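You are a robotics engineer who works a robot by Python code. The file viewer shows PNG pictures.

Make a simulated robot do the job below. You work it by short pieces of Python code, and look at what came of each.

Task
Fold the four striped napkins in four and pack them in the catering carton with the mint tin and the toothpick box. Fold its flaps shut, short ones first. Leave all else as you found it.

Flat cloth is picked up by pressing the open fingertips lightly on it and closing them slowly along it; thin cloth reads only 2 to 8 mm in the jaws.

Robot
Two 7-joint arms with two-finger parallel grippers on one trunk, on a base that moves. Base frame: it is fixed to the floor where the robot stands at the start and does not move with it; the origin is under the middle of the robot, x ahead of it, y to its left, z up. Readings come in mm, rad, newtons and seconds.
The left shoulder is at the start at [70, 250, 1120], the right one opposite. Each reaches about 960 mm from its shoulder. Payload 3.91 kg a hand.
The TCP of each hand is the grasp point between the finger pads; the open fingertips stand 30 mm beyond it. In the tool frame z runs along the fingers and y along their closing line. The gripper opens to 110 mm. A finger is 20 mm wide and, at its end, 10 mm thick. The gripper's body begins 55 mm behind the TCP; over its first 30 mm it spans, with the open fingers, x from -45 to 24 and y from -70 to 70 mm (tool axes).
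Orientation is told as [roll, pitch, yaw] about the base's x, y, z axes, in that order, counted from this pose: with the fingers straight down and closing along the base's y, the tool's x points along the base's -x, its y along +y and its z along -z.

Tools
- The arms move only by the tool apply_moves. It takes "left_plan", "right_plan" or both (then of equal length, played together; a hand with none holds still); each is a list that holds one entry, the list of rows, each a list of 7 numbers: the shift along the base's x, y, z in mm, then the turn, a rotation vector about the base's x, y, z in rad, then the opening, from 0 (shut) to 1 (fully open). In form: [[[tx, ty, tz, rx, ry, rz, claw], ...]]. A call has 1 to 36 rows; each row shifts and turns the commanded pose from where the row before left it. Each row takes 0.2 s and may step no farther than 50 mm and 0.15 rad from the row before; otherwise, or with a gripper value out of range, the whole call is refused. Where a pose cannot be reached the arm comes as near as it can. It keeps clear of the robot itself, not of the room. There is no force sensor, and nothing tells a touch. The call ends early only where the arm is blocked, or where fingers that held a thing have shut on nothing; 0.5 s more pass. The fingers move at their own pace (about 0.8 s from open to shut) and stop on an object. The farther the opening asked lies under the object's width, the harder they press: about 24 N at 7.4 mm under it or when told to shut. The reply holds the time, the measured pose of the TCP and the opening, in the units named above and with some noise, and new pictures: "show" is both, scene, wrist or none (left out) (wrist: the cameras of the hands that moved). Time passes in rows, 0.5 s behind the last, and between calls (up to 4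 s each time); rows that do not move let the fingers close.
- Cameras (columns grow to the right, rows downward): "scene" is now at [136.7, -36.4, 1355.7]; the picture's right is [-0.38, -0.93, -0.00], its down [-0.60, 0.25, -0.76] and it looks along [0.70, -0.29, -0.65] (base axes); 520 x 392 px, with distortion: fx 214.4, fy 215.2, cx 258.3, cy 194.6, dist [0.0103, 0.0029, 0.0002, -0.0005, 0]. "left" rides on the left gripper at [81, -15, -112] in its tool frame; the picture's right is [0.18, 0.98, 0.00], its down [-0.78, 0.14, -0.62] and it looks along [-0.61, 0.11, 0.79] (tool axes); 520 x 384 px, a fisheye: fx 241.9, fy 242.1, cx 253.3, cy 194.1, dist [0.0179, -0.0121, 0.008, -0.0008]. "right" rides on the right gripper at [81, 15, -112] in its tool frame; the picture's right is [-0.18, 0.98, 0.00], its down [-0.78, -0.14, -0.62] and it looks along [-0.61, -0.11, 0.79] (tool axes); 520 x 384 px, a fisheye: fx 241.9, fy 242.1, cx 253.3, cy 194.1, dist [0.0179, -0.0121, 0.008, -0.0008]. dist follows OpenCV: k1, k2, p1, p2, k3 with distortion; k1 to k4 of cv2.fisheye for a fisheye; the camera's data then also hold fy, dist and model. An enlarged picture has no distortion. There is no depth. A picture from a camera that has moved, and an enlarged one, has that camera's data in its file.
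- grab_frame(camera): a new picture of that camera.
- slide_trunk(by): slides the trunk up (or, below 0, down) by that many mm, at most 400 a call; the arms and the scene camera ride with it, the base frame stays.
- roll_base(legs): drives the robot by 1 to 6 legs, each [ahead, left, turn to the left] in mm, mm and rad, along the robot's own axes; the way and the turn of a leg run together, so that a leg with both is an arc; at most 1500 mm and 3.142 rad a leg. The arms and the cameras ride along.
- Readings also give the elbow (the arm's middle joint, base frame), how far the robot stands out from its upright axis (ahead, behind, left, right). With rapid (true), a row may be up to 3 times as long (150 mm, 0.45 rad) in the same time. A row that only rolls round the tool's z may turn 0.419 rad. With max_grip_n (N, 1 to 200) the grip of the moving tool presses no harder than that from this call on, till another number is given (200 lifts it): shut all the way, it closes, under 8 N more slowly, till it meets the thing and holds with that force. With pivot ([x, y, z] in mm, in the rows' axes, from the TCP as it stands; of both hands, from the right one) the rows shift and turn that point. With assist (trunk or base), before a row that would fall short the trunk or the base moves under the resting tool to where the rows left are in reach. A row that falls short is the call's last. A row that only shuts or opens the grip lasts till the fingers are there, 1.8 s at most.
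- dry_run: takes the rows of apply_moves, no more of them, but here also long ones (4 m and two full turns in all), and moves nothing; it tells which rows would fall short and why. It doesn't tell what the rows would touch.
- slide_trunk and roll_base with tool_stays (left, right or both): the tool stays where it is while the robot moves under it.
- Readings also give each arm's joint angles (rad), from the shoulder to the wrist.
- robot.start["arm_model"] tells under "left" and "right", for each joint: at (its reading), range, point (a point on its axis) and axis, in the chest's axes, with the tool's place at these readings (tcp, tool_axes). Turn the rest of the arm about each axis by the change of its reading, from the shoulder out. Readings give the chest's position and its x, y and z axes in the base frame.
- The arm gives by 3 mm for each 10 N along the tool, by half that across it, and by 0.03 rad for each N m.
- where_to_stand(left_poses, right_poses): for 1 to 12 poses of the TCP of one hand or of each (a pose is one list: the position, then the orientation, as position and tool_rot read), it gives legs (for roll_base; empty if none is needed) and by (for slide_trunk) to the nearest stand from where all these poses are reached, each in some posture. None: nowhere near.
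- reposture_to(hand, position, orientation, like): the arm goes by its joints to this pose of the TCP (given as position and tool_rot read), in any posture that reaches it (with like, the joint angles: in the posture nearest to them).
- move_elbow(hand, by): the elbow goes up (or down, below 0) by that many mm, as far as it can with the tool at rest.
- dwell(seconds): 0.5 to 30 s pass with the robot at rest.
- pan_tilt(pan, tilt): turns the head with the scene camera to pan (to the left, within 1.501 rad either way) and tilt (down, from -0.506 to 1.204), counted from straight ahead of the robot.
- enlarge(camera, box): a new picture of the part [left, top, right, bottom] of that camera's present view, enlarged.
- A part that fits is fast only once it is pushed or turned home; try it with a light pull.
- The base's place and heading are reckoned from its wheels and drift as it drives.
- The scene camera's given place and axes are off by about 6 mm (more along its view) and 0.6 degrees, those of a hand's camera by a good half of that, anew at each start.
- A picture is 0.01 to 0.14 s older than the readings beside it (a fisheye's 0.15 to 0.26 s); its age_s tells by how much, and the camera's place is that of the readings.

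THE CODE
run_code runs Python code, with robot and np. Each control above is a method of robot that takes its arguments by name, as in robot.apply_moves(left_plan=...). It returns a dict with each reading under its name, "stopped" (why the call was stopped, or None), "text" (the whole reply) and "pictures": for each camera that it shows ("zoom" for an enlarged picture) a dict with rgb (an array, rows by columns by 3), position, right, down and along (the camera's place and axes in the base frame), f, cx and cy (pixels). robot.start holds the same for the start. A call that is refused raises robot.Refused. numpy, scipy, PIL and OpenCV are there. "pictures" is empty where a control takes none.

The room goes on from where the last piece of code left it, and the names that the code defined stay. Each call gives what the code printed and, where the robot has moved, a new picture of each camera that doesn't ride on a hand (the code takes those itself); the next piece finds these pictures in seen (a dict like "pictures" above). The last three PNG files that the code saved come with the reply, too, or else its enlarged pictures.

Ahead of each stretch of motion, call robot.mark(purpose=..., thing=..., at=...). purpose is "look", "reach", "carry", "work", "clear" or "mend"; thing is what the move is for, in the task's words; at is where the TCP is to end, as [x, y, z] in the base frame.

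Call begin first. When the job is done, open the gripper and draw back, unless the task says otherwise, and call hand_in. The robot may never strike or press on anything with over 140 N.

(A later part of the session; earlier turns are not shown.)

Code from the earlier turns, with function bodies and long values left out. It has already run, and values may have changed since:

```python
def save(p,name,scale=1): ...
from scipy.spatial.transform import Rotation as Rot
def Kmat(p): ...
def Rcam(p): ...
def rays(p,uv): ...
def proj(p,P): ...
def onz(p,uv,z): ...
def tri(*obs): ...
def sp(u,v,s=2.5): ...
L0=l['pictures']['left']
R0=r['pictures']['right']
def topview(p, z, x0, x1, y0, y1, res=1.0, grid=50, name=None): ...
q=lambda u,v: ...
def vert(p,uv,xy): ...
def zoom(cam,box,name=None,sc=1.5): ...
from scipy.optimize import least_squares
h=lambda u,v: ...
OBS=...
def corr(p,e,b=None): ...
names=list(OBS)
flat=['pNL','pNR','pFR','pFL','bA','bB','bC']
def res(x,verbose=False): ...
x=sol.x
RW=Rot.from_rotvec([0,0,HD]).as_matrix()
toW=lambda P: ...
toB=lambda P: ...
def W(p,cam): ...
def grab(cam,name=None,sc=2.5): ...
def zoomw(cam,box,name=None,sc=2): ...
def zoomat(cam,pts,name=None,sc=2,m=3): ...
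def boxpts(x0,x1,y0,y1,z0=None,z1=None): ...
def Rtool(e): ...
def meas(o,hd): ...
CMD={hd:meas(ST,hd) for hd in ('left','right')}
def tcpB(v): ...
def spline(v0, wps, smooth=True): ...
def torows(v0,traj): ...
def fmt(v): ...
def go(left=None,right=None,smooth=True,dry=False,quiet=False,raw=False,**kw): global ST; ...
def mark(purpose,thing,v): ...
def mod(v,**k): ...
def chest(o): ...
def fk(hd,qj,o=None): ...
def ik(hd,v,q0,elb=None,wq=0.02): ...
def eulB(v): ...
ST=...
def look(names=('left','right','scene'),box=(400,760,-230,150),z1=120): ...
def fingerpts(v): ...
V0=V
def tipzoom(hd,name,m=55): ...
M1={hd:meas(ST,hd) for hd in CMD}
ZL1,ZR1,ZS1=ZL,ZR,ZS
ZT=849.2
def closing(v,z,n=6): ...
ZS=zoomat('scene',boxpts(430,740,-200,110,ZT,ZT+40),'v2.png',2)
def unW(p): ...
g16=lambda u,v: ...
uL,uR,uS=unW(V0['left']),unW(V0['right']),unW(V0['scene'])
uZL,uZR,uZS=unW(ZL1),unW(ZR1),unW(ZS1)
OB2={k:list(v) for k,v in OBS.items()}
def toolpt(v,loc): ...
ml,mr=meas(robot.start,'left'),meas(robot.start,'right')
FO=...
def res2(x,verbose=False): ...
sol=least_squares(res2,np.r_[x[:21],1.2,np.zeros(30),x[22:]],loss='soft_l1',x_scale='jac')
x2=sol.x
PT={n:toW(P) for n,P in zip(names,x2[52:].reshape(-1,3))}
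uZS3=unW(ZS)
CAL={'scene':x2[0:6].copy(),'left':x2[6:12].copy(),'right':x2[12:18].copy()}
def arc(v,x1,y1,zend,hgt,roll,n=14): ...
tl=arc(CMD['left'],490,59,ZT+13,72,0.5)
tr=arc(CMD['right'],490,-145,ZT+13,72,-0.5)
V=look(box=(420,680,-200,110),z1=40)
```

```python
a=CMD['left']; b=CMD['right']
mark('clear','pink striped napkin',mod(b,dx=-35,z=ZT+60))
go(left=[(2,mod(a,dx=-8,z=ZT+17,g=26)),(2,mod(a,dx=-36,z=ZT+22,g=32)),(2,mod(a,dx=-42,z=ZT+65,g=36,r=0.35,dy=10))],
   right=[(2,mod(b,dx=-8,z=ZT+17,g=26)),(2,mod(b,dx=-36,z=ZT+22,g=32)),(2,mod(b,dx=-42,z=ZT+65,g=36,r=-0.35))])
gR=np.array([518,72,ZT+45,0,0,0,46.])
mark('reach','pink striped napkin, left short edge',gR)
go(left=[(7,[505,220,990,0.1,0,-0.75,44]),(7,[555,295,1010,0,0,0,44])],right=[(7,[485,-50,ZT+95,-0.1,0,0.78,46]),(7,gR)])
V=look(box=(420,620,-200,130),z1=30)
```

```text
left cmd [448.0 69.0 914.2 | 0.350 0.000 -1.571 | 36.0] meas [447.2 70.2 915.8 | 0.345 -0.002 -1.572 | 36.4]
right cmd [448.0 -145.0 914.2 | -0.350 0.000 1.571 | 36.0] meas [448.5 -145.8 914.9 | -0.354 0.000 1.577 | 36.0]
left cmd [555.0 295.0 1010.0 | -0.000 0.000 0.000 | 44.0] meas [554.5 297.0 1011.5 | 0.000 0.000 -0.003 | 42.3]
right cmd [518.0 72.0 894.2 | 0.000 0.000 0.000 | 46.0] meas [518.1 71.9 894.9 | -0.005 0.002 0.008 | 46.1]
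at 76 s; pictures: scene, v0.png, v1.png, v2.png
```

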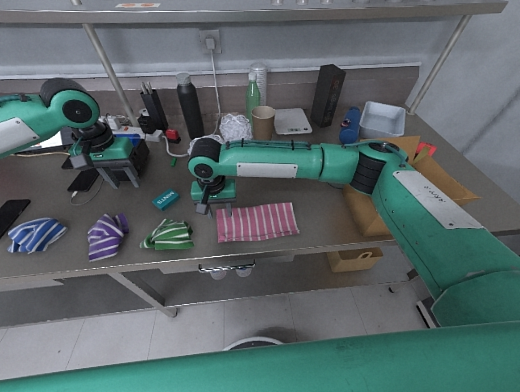

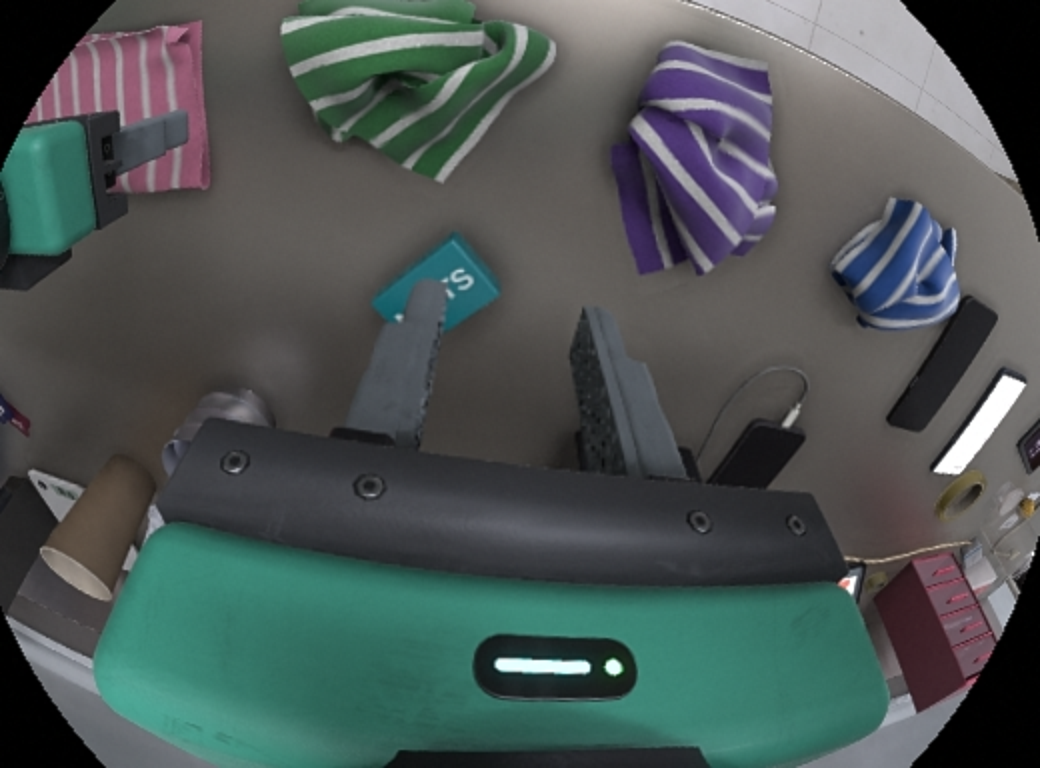

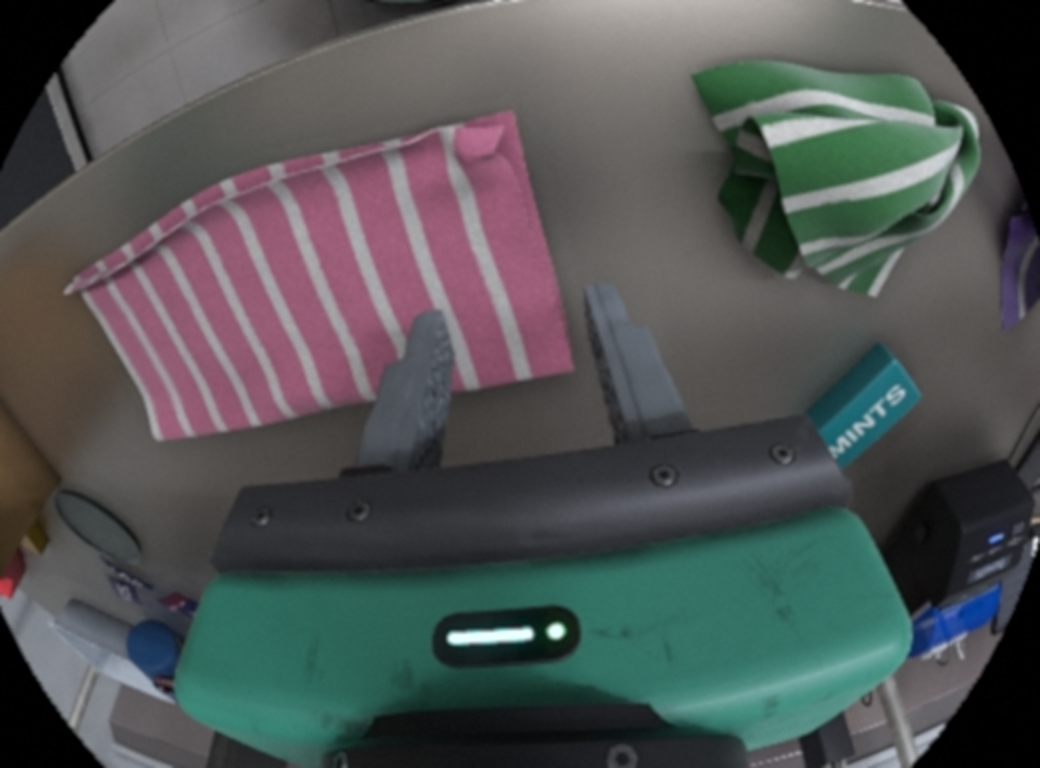

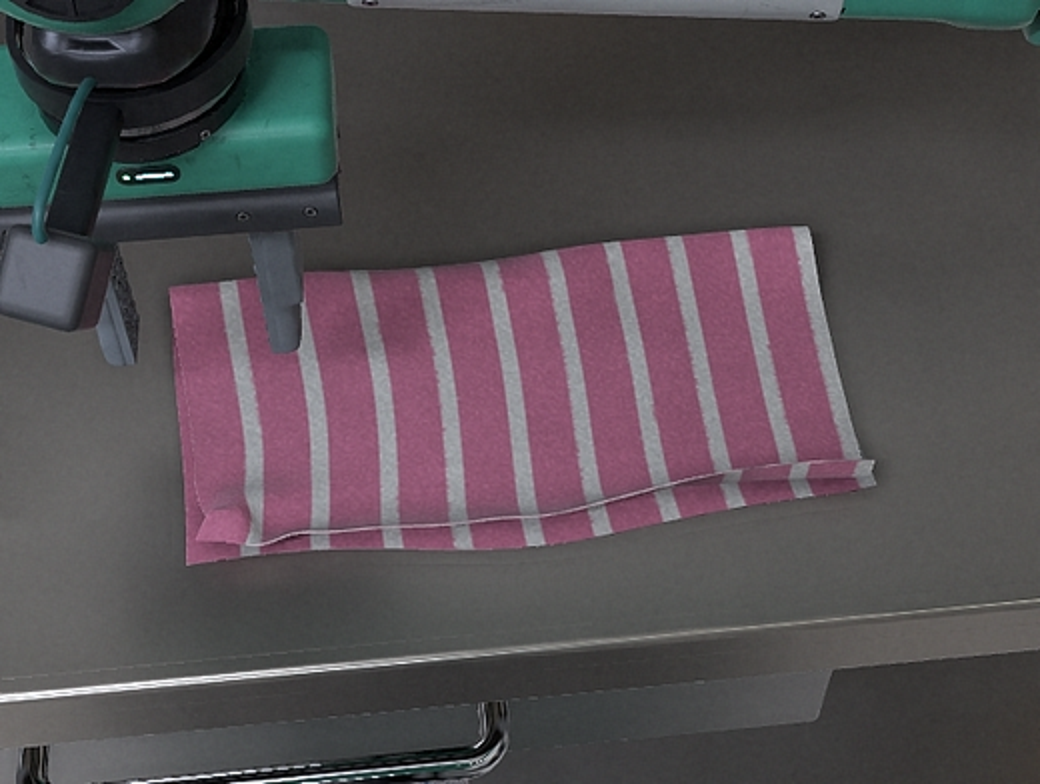

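```python
A=zoomat('right',boxpts(445,500,30,95,ZT,ZT+20),'v0.png',1.6)
B=zoomat('left',boxpts(445,500,10,95,ZT,ZT+20),'v1.png',1.6)
C=zoomat('scene',boxpts(440,520,-180,100,ZT,ZT+20),'v2.png',2)
print(onz(V['scene'],[h(169,287),h(187,566),h(876,486),h(809,226)],ZT+2))
```

```text
[[ 577.1   93.7  851.2]
 [ 453.6   82.9  851.2]
 [ 463.3 -165.7  851.2]
 [ 584.7 -164.6  851.2]]
at 76 s; pictures: v0.png, v1.png, v2.png
```

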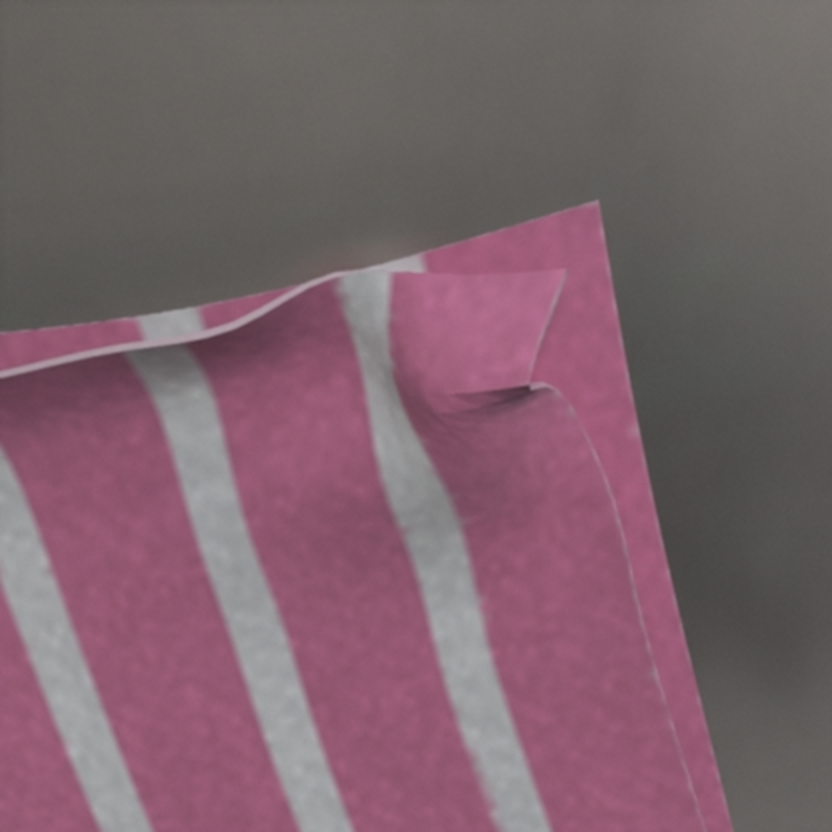

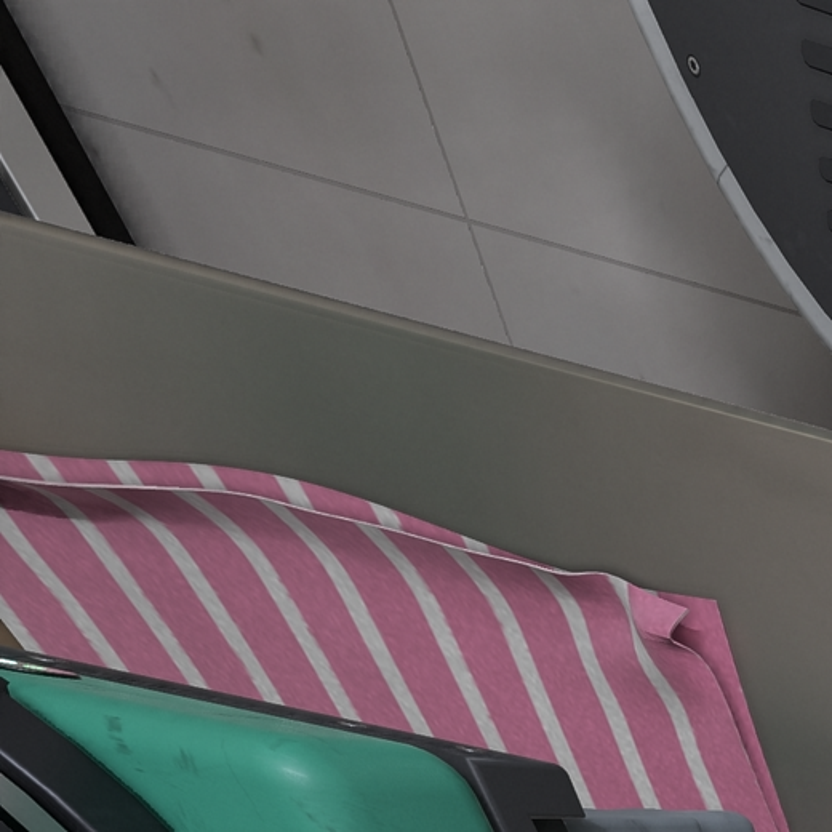

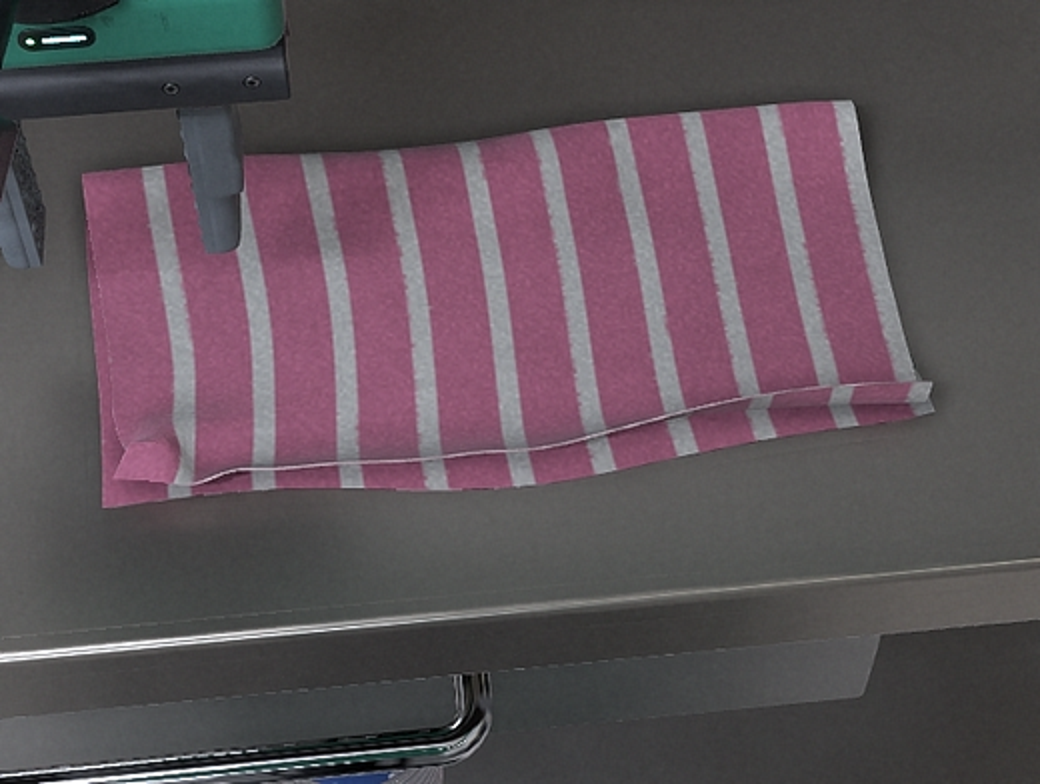

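```python
def seg(a,b,n=12): return np.linspace(a,b,n)
def carton_pts():
    fRn=np.array([443,-569,1011.]); P=PT
    E=[(P['fLn'],P['fLf']),(fRn,P['fRf']),(P['fNl'],P['fNr']),(P['fFl'],P['fFr']),(P['rA'],P['rB']),(P['rB'],P['rD']),(P['rD'],P['rC']),(P['rC'],P['rA']),
       (P['rA'],P['fNl']),(P['rC'],P['fNr']),(P['rB'],P['fFl']),(P['rD'],P['fFr']),(P['rA'],P['bA']),(P['rB'],P['bB']),(P['rC'],P['bC']),(P['rD'],P['bD']) if 'bD' in P else (P['rD'],P['rD']-[0,0,115])]
    return np.vstack([seg(a,b) for a,b in E])
def dseg(P,a,b):
    t=np.clip((P-a)@(b-a)/((b-a)@(b-a)),0,1); return np.linalg.norm(P-(a+t[:,None]*(b-a)),axis=1).min()
def armclear(hd,vs,obs=None):
    obs=carton_pts() if obs is None else obs; qj=np.array(ST[hd+'_joint angles'])
    for v in vs:
        qj,er,e=ik(hd,np.array(v,float),qj); p_,R_,P=fk(hd,qj)
        print(fmt(v),'q',qj.round(2).tolist(),'err',er,'elbow',e.round(),'axis dist fore %.0f upper %.0f wrist %.0f'%(dseg(obs,P[3],P[5]),dseg(obs,P[1],P[3]),dseg(obs,P[5],p_-55*R_[:,2])))
print(toW(ST['right_elbow']),ST['right_joint angles'])
armclear('right',[[517,77,849,0,0,0,38],[520,-40,930,0.25,0,0,0],[522,-137,865,0.45,0,0,0],[522,-137,865,0.7,0,0,0],[522,-150,850,0,0,0,0]])
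```

```text
[ 458.6 -294.7 1111.2] [1.335, 0.166, -1.52, 1.648, 1.337, -1.604, 1.466]
[517.0 77.0 849.0 | 0.000 0.000 0.000 | 38.0] q [1.27, 0.16, -1.57, 1.6, 1.28, -1.54, 1.45] err 0.0 elbow [ 454. -288. 1087.] axis dist fore 90 upper 90 wrist 413
[520.0 -40.0 930.0 | 0.250 0.000 0.000 | 0.0] q [1.28, 0.57, -1.38, 1.92, 1.42, -1.44, 1.31] err 0.0 elbow [ 406. -445. 1108.] axis dist fore 57 upper 57 wrist 266
[522.0 -137.0 865.0 | 0.450 0.000 0.000 | 0.0] q [1.09, 0.87, -1.34, 1.93, 1.48, -1.16, 0.97] err 0.0 elbow [ 315. -540. 1082.] axis dist fore 23 upper 96 wrist 115
[522.0 -137.0 865.0 | 0.700 0.000 0.000 | 0.0] q [0.96, 0.94, -1.25, 1.9, 1.68, -0.98, 0.74] err 0.0 elbow [ 281. -558. 1066.] axis dist fore 3 upper 126 wrist 61
[522.0 -150.0 850.0 | 0.000 0.000 0.000 | 0.0] q [1.21, 0.7, -1.48, 1.91, 1.27, -1.52, 1.2] err 0.0 elbow [ 372. -488. 1094.] axis dist fore 37 upper 55 wrist 186
at 76 s; pictures: none, as the robot has not moved
```

```python
mark('reach','pink striped napkin, left short edge',CMD['right'])
o=robot.slide_trunk(by=120,tool_stays='both'); ST=o
for hd in CMD: print(hd,fmt(CMD[hd]),fmt(meas(o,hd)),toW(o[hd+'_elbow']),o[hd+'_joint angles'])
print(o['chest position'],o['stopped'])
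armclear('right',[[517,77,849,0,0,0,38],[520,-40,930,0.25,0,0,0],[522,-137,865,0.45,0,0,0],[522,-137,865,0.7,0,0,0],[522,-150,850,0,0,0,0]])
C=zoomat('scene',boxpts(400,660,-580,-330,ZT,ZT+200),'v2.png',2)
print((proj(C,[PT[k] for k in ('fNl','fNr','fLn','fLf','fFl','fFr','bA')])+.5)*2-.5)
```

```text
left [555.0 295.0 1010.0 | -0.000 0.000 0.000 | 44.0] [554.0 296.4 1010.7 | 0.000 0.000 -0.004 | 42.3] [ 308.7  571.3 1284.9] [1.433, 0.977, -1.62, 1.878, 1.443, -1.436, 0.906]
right [518.0 72.0 894.2 | 0.000 0.000 0.000 | 46.0] [518.4 71.5 893.7 | -0.005 0.002 0.008 | 46.1] [ 442.5 -287.5 1173.9] [1.203, 0.148, -1.648, 1.532, 1.206, -1.436, 1.417]
[93.6, -328.0, 1318.7] None
[517.0 77.0 849.0 | 0.000 0.000 0.000 | 38.0] q [1.14, 0.12, -1.68, 1.45, 1.16, -1.37, 1.39] err 0.0 elbow [ 435. -275. 1152.] axis dist fore 136 upper 136 wrist 413
[520.0 -40.0 930.0 | 0.250 0.000 0.000 | 0.0] q [1.17, 0.56, -1.54, 1.82, 1.27, -1.24, 1.26] err 0.0 elbow [ 395. -441. 1185.] axis dist fore 125 upper 135 wrist 266
[522.0 -137.0 865.0 | 0.450 0.000 0.000 | 0.0] q [1.0, 0.82, -1.5, 1.78, 1.4, -0.95, 0.88] err 0.0 elbow [ 316. -523. 1166.] axis dist fore 63 upper 146 wrist 115
[522.0 -137.0 865.0 | 0.700 0.000 0.000 | 0.0] q [0.86, 0.87, -1.38, 1.72, 1.67, -0.81, 0.56] err 0.0 elbow [ 283. -538. 1146.] axis dist fore 34 upper 155 wrist 61
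[522.0 -150.0 850.0 | 0.000 0.000 0.000 | 0.0] q [1.08, 0.65, -1.59, 1.76, 1.12, -1.34, 1.16] err 0.0 elbow [ 363. -472. 1163.] axis dist fore 80 upper 120 wrist 186
[[449.8 521.4]
 [926.8 478.9]
 [302.1 494.4]
 [156.9 195.5]
 [200.9  72. ]
 [586.6  42.7]
 [219.5 688.2]]
at 78 s; pictures: scene, v2.png
```

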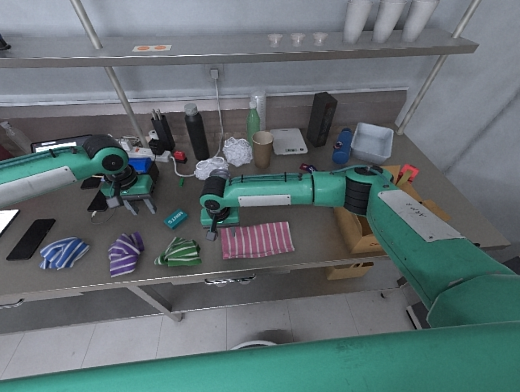

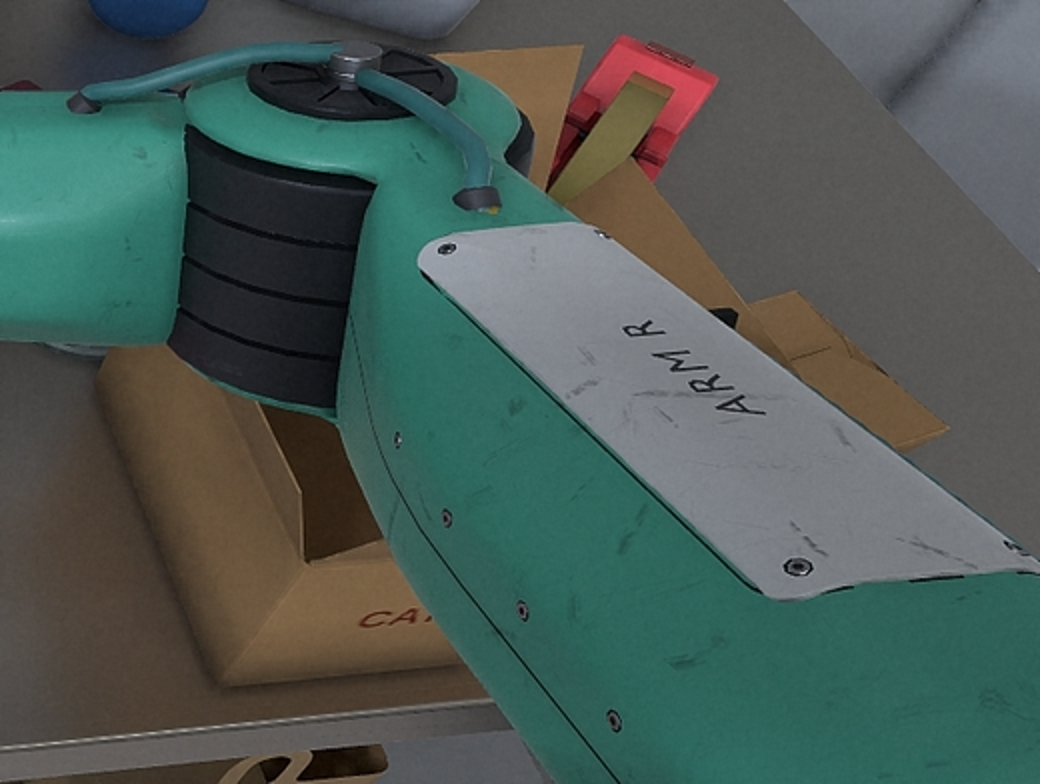

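```python
o=robot.move_elbow(hand='right',by=70); ST=o; print(toW(o['right_elbow']),fmt(meas(o,'right')))
def scoop(v,side,z,n=6,frac=1.0):
    # close with the finger on tool side -side standing still (side=+1: the tool's +y finger moves)
    yv=Rtool(v[3:6])[:,1].copy(); yv[2]=0; yv/=np.linalg.norm(yv); out=[]
    for g in list(np.linspace(v[6],6,n+1)[1:])+[0,0]:
        w=mod(v,z=z,g=g); w[:3]-=side*frac*yv*(v[6]-max(g,4))/2; out.append(w)
    return np.array(out)
gR=np.array([517,77,ZT-1.5,-0.04,0,0,38.])
go(right=[(3,mod(gR,z=ZT+8)),(2,gR)])
ZR=tipzoom('right','v0.png',70)
mark('work','pink striped napkin, pinch short edge',gR)
go(right=scoop(gR,+1,ZT-1.5),raw=True)
ZR=tipzoom('right','v1.png',70)
C=zoomat('scene',boxpts(430,600,-180,110,ZT,ZT+20),'v2.png',2)
```

```text
[ 464.4 -272.2 1246.1] [518.0 71.3 894.1 | -0.007 0.002 0.008 | 46.1]
right cmd [517.0 77.0 847.7 | -0.040 0.000 0.000 | 38.0] meas [517.2 76.5 849.7 | -0.040 0.002 0.001 | 37.7]
right cmd [517.0 60.0 847.7 | -0.040 0.000 0.000 | 0.0] meas [517.2 60.1 849.8 | -0.042 -0.002 0.001 | 3.7]
at 83 s; pictures: scene, v0.png, v1.png, v2.png
```

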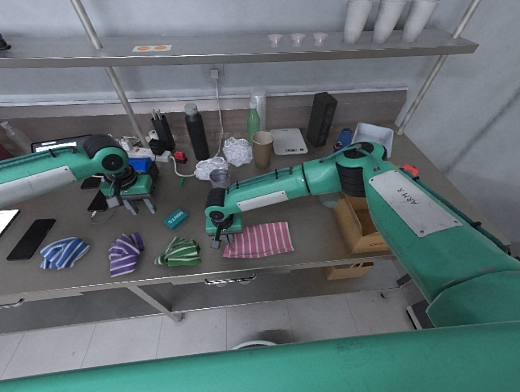

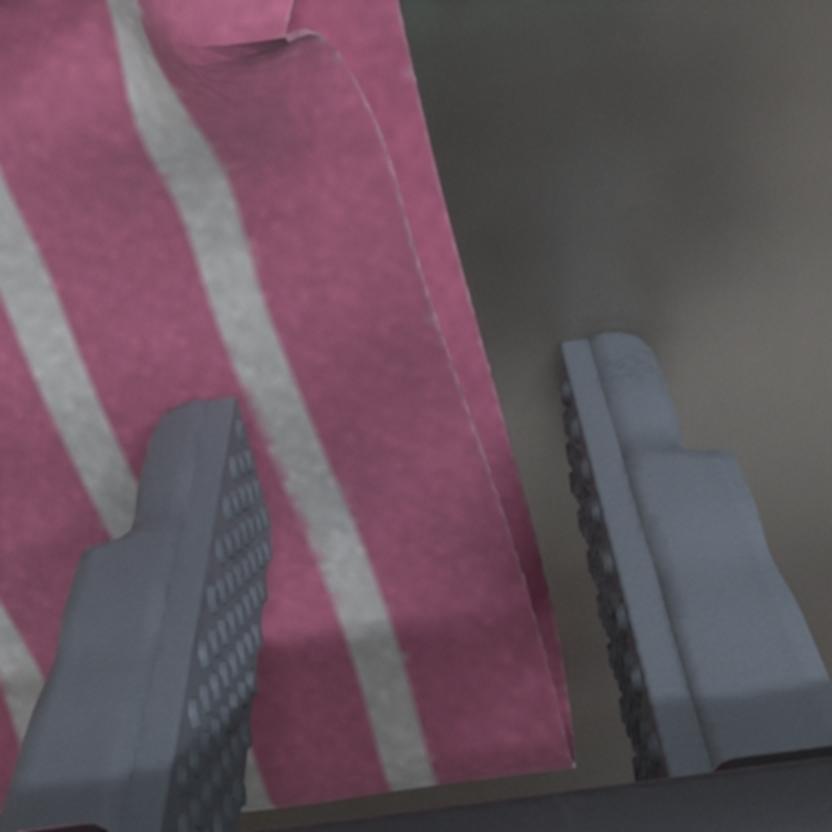

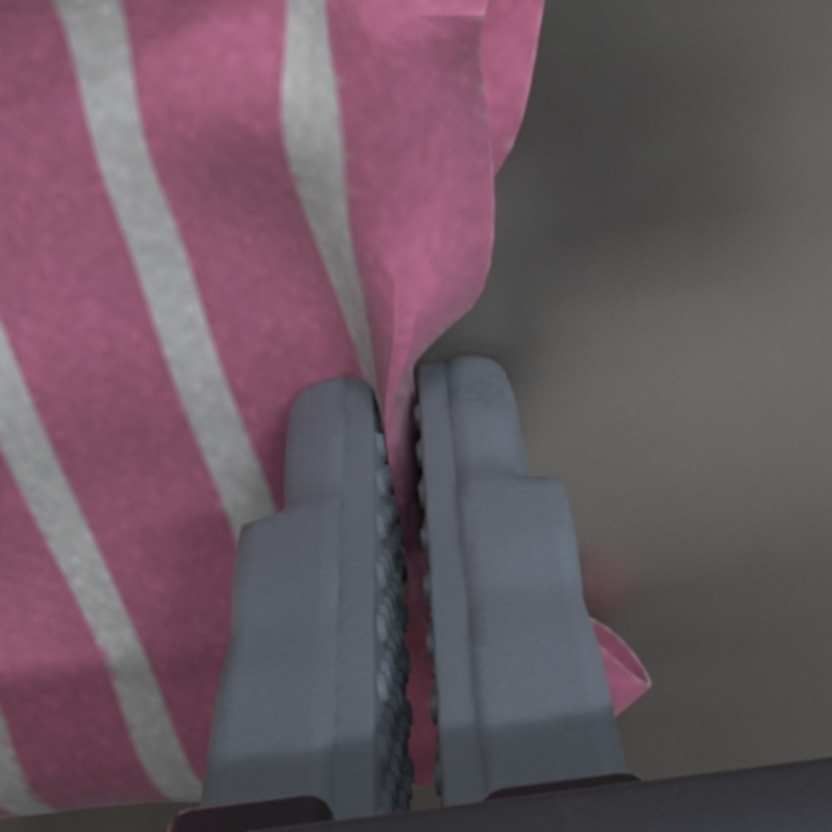

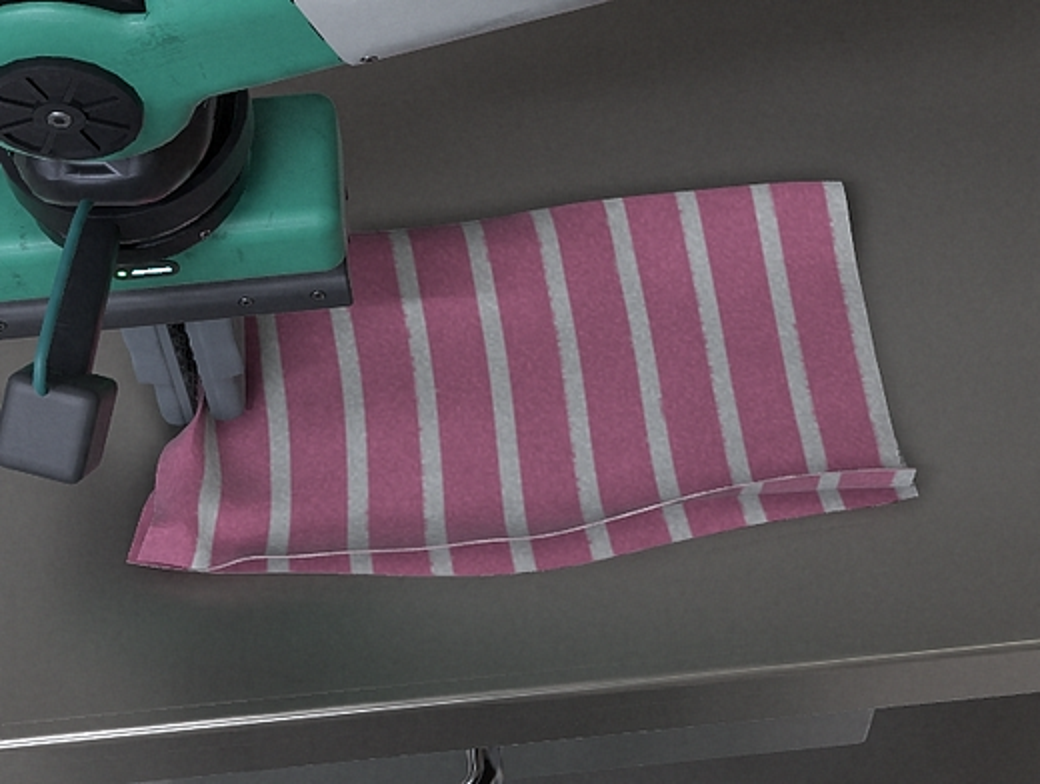

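```python
print(toW(ST['right_elbow']))
tr=arc(CMD['right'],525,-137,ZT+18,78,0.6,n=15)
armclear('right',tr[[5,9,12,14]])
```

```text
[ 460.3 -266.7 1224. ]
[519.7 -6.3 927.2 | 0.201 0.000 0.000 | 0.0] q [1.42, 0.43, -1.85, 1.77, 1.4, -1.06, 1.38] err 0.0 elbow [ 440. -393. 1259.] axis dist fore 195 upper 211 wrist 306
[523.1 -89.8 924.0 | 0.410 0.000 0.000 | 0.0] q [1.35, 0.72, -1.81, 1.85, 1.49, -0.87, 1.1] err 0.0 elbow [ 377. -495. 1248.] axis dist fore 145 upper 200 wrist 190
[524.6 -127.4 887.4 | 0.542 0.000 0.000 | 0.0] q [1.23, 0.83, -1.78, 1.79, 1.62, -0.74, 0.82] err 0.0 elbow [ 339. -527. 1222.] axis dist fore 95 upper 184 wrist 114
[525.0 -137.0 867.2 | 0.600 0.000 0.000 | 0.0] q [1.16, 0.85, -1.75, 1.74, 1.7, -0.69, 0.68] err 0.0 elbow [ 327. -532. 1207.] axis dist fore 70 upper 174 wrist 83
at 83 s; pictures: none, as the robot has not moved
```

```python
tr=arc(CMD['right'],525,-137,ZT+18,78,0.55,n=15)
mark('work','pink striped napkin, second fold',tr[-1])
go(right=tr,raw=True)
print(toW(ST['right_elbow']))
ZR=grab('right','v0.png',2); 
ZL=zoomat('left',boxpts(450,600,-180,-20,ZT,ZT+60),'v1.png',1.6)
C=zoomat('scene',boxpts(430,600,-200,10,ZT,ZT+20),'v2.png',2)
```

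```text
right cmd [525.0 -137.0 867.2 | 0.550 0.000 0.000 | 0.0] meas [525.6 -136.9 867.5 | 0.544 -0.002 0.003 | 3.6]
[ 335.8 -530.3 1214.9]
at 87 s; pictures: scene, v0.png, v1.png, v2.png
```

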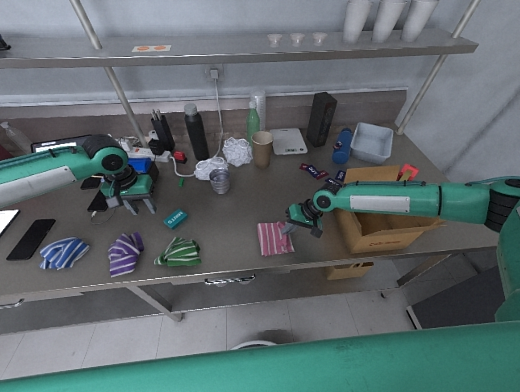

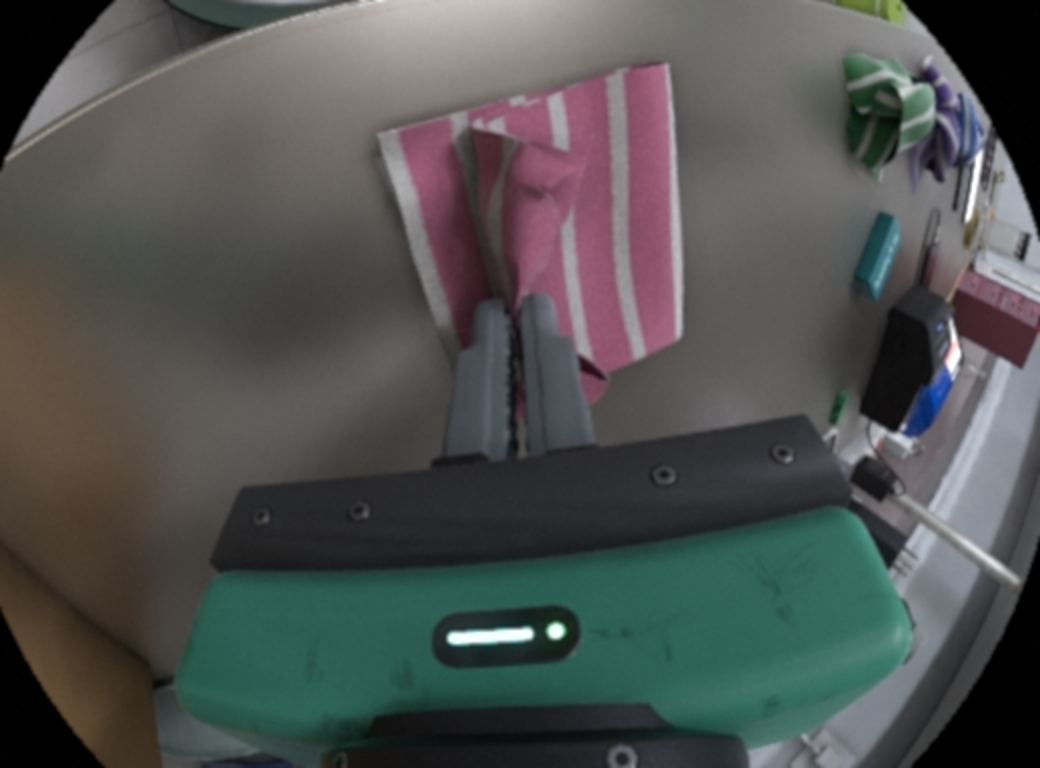

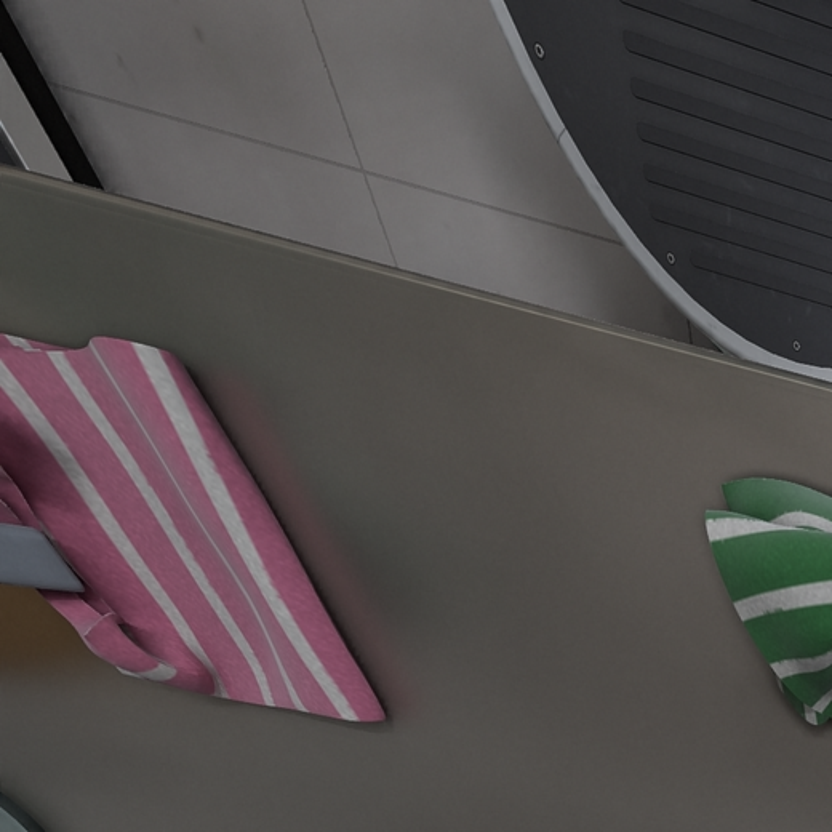

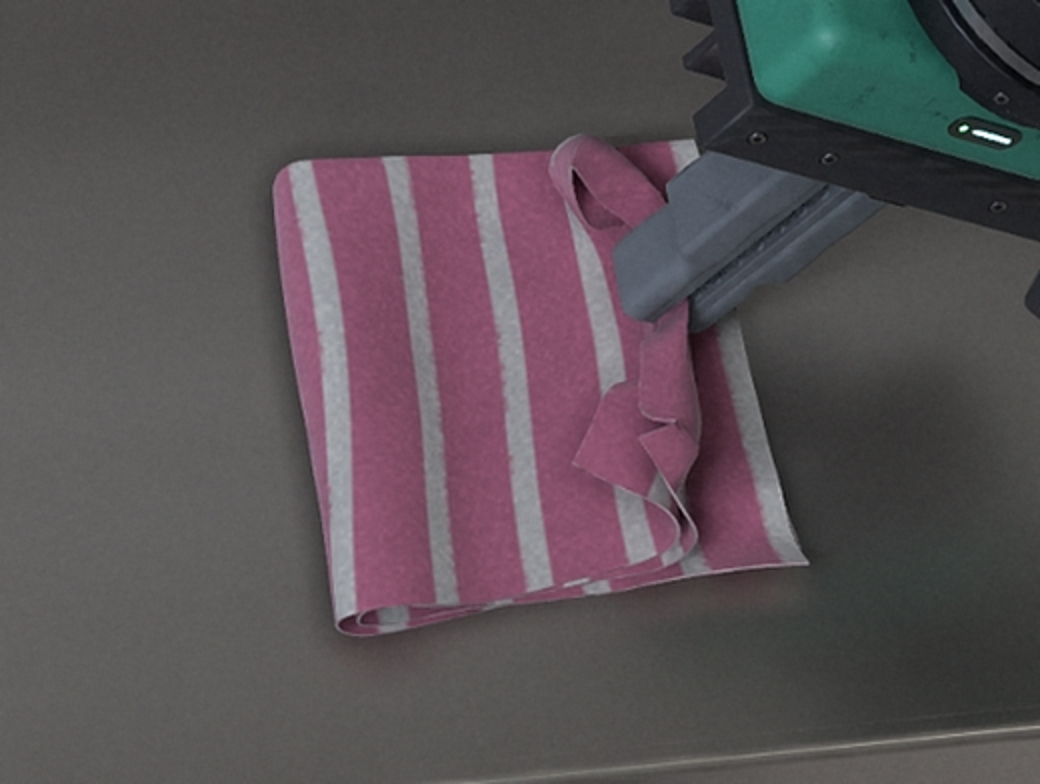

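```python
b=CMD['right']
end=np.array([525,-195,ZT+50,0,0,0,34.])
mark('work','pink striped napkin, smooth the folded end',end)
go(right=[(2,mod(b,y=-146,z=ZT+16,r=0.35,g=30)),(2,mod(b,y=-163,z=ZT+9,r=0.1,g=34)),(3,mod(b,y=-193,z=ZT+6,r=0,g=34)),(2,end)])
ZR=grab('right','v0.png',2); 
C=zoomat('scene',boxpts(430,600,-200,10,ZT,ZT+20),'v2.png',2)
```

```text
right cmd [525.0 -195.0 899.2 | 0.000 0.000 0.000 | 34.0] meas [524.9 -194.7 899.7 | -0.003 0.000 0.004 | 34.5]
at 89 s; pictures: scene, v0.png, v2.png
```

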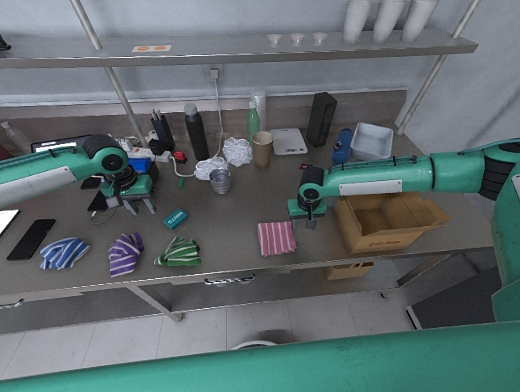

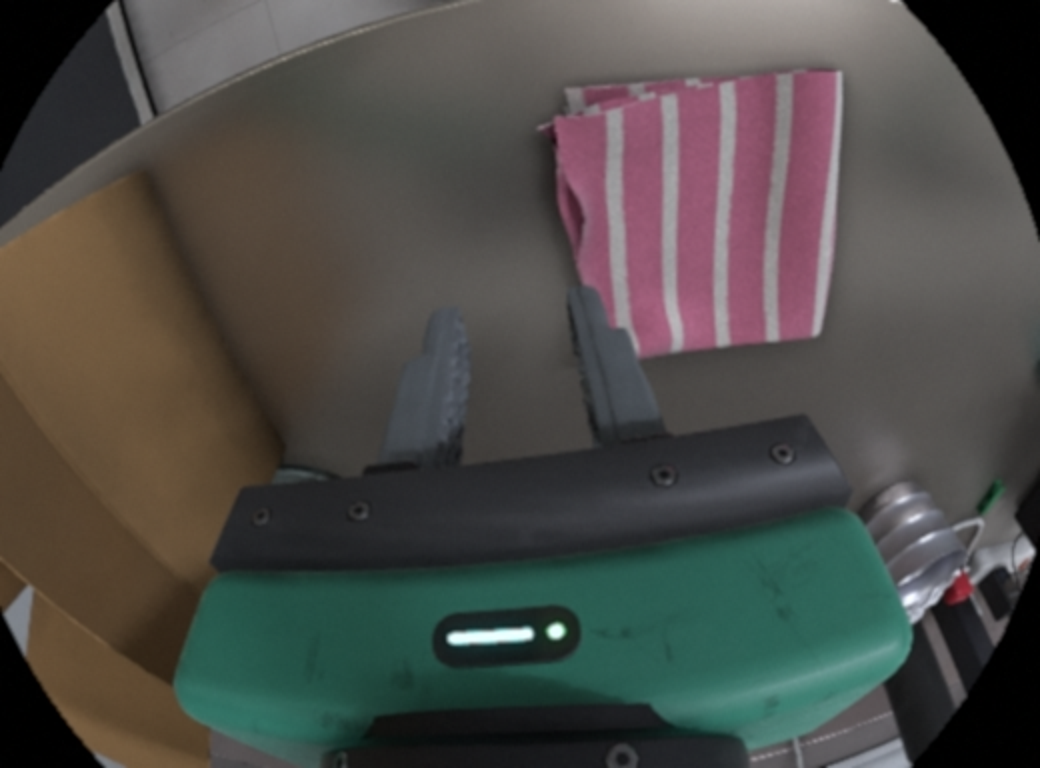

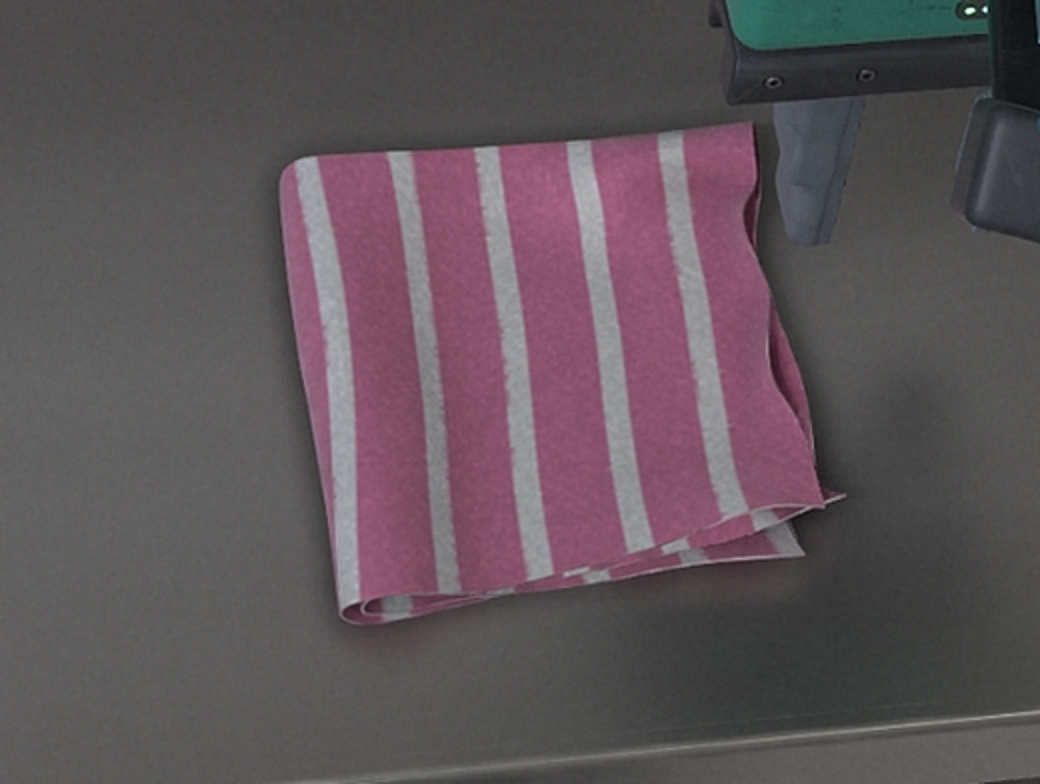

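```python
P=onz(C,[h(279,180),h(305,400),h(338,612),h(752,122),h(822,506),h(804,555)],ZT+5); print(P)
ye=P[1,1]; xm=(P[0,0]+P[2,0])/2
gR=np.array([xm,ye-10,ZT-1,-0.05,0,0,36.]); print(gR)
mark('reach','folded pink napkin',gR)
go(right=[(5,mod(gR,z=ZT+40,dy=-22)),(2,mod(gR,z=ZT+14)),(2,gR)])
ZR=tipzoom('right','v0.png',70)
go(right=scoop(gR,+1,ZT-1),raw=True)
ZR=tipzoom('right','v1.png',70)
C=zoomat('scene',boxpts(430,600,-200,10,ZT,ZT+20),'v2.png',2)
```

```text
[[ 577.4  -45.7  854.2]
 [ 511.   -46.4  854.2]
 [ 453.2  -49.   854.2]
 [ 584.2 -176.2  854.2]
 [ 470.  -171.9  854.2]
 [ 457.5 -164.8  854.2]]
[515.3 -56.4 848.2  -0.1   0.    0.   36. ]
right cmd [515.3 -56.4 848.2 | -0.050 0.000 0.000 | 36.0] meas [515.4 -55.8 850.2 | -0.057 0.002 0.004 | 34.2]
right cmd [515.3 -72.4 848.2 | -0.050 0.000 0.000 | 0.0] meas [515.6 -70.5 852.0 | -0.052 0.000 0.008 | 8.5]
at 93 s; pictures: scene, v0.png, v1.png, v2.png
```

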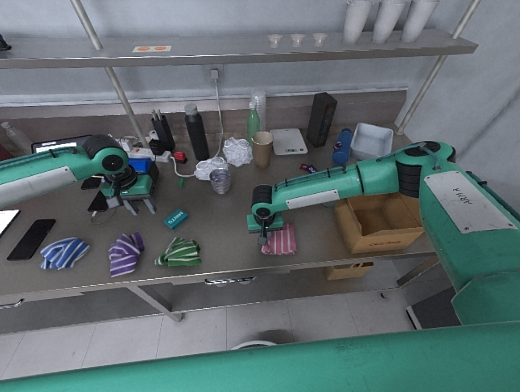

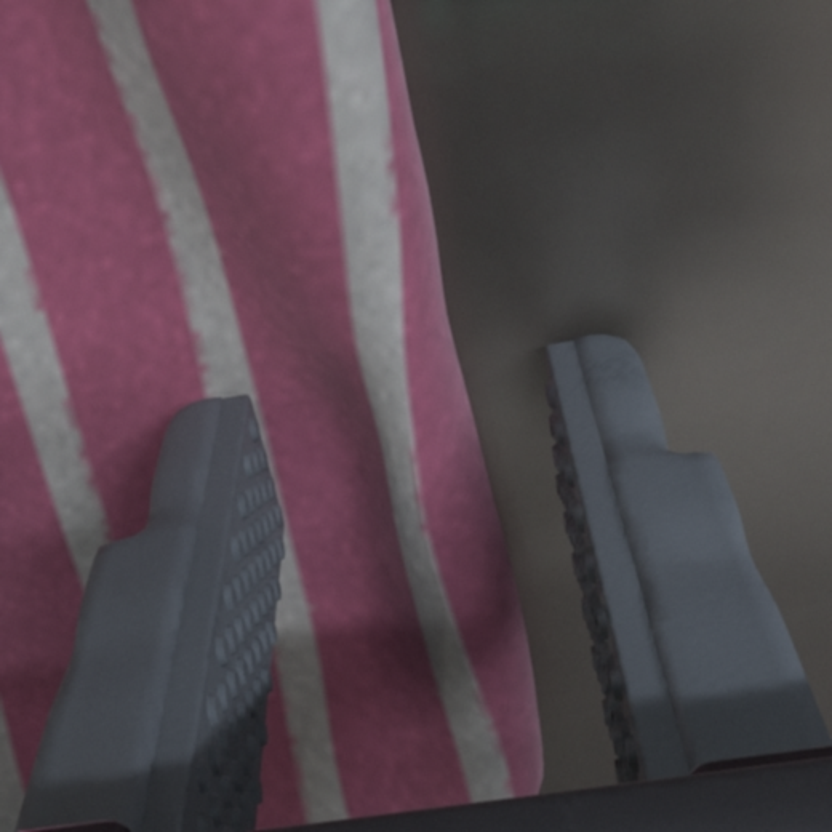

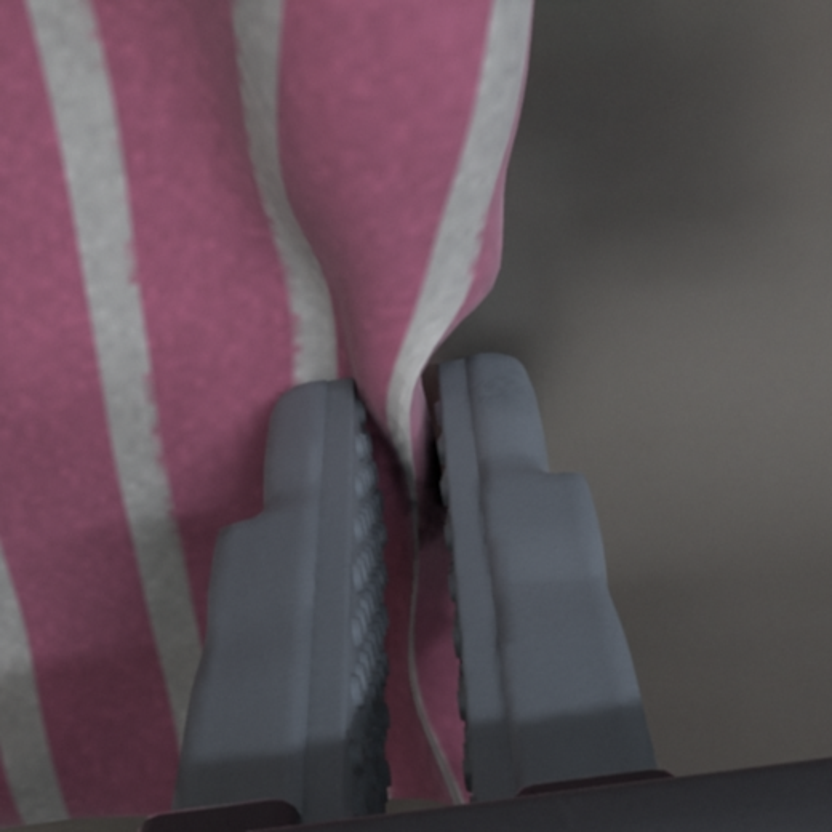

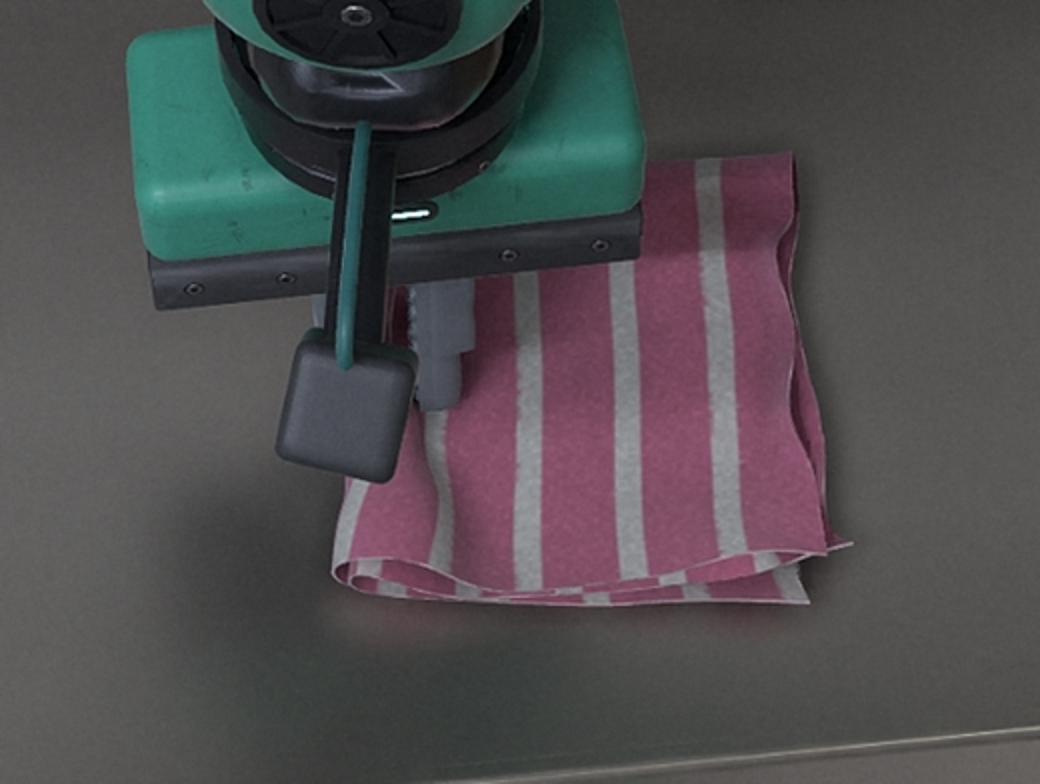

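```python
b=CMD['right']; top=np.array([535,-465,1130,0,0,0,0.])
mark('carry','folded pink napkin',[541,-440,865,0,0,0,0])
go(right=[(4,mod(b,dy=-25,z=ZT+70,r=0)),(5,[522,-150,1075,0,0,0,0]),(4,[530,-290,1142,0,0,0,0]),(6,top)])
print(toW(ST['right_elbow']),ST['right_joint angles'])
ZR=grab('right','v0.png',2); 
C=zoomat('scene',boxpts(420,640,-580,-330,ZT+50,1150),'v2.png',2)
```

```text
right cmd [535.0 -465.0 1130.0 | 0.000 0.000 0.000 | 0.0] meas [535.1 -466.1 1130.0 | -0.005 0.002 0.001 | 3.2]
[ 198.9 -627.4 1348. ] [1.834, 1.288, -1.798, 1.806, 1.641, -1.58, 0.51]
at 98 s; pictures: scene, v0.png, v2.png
```

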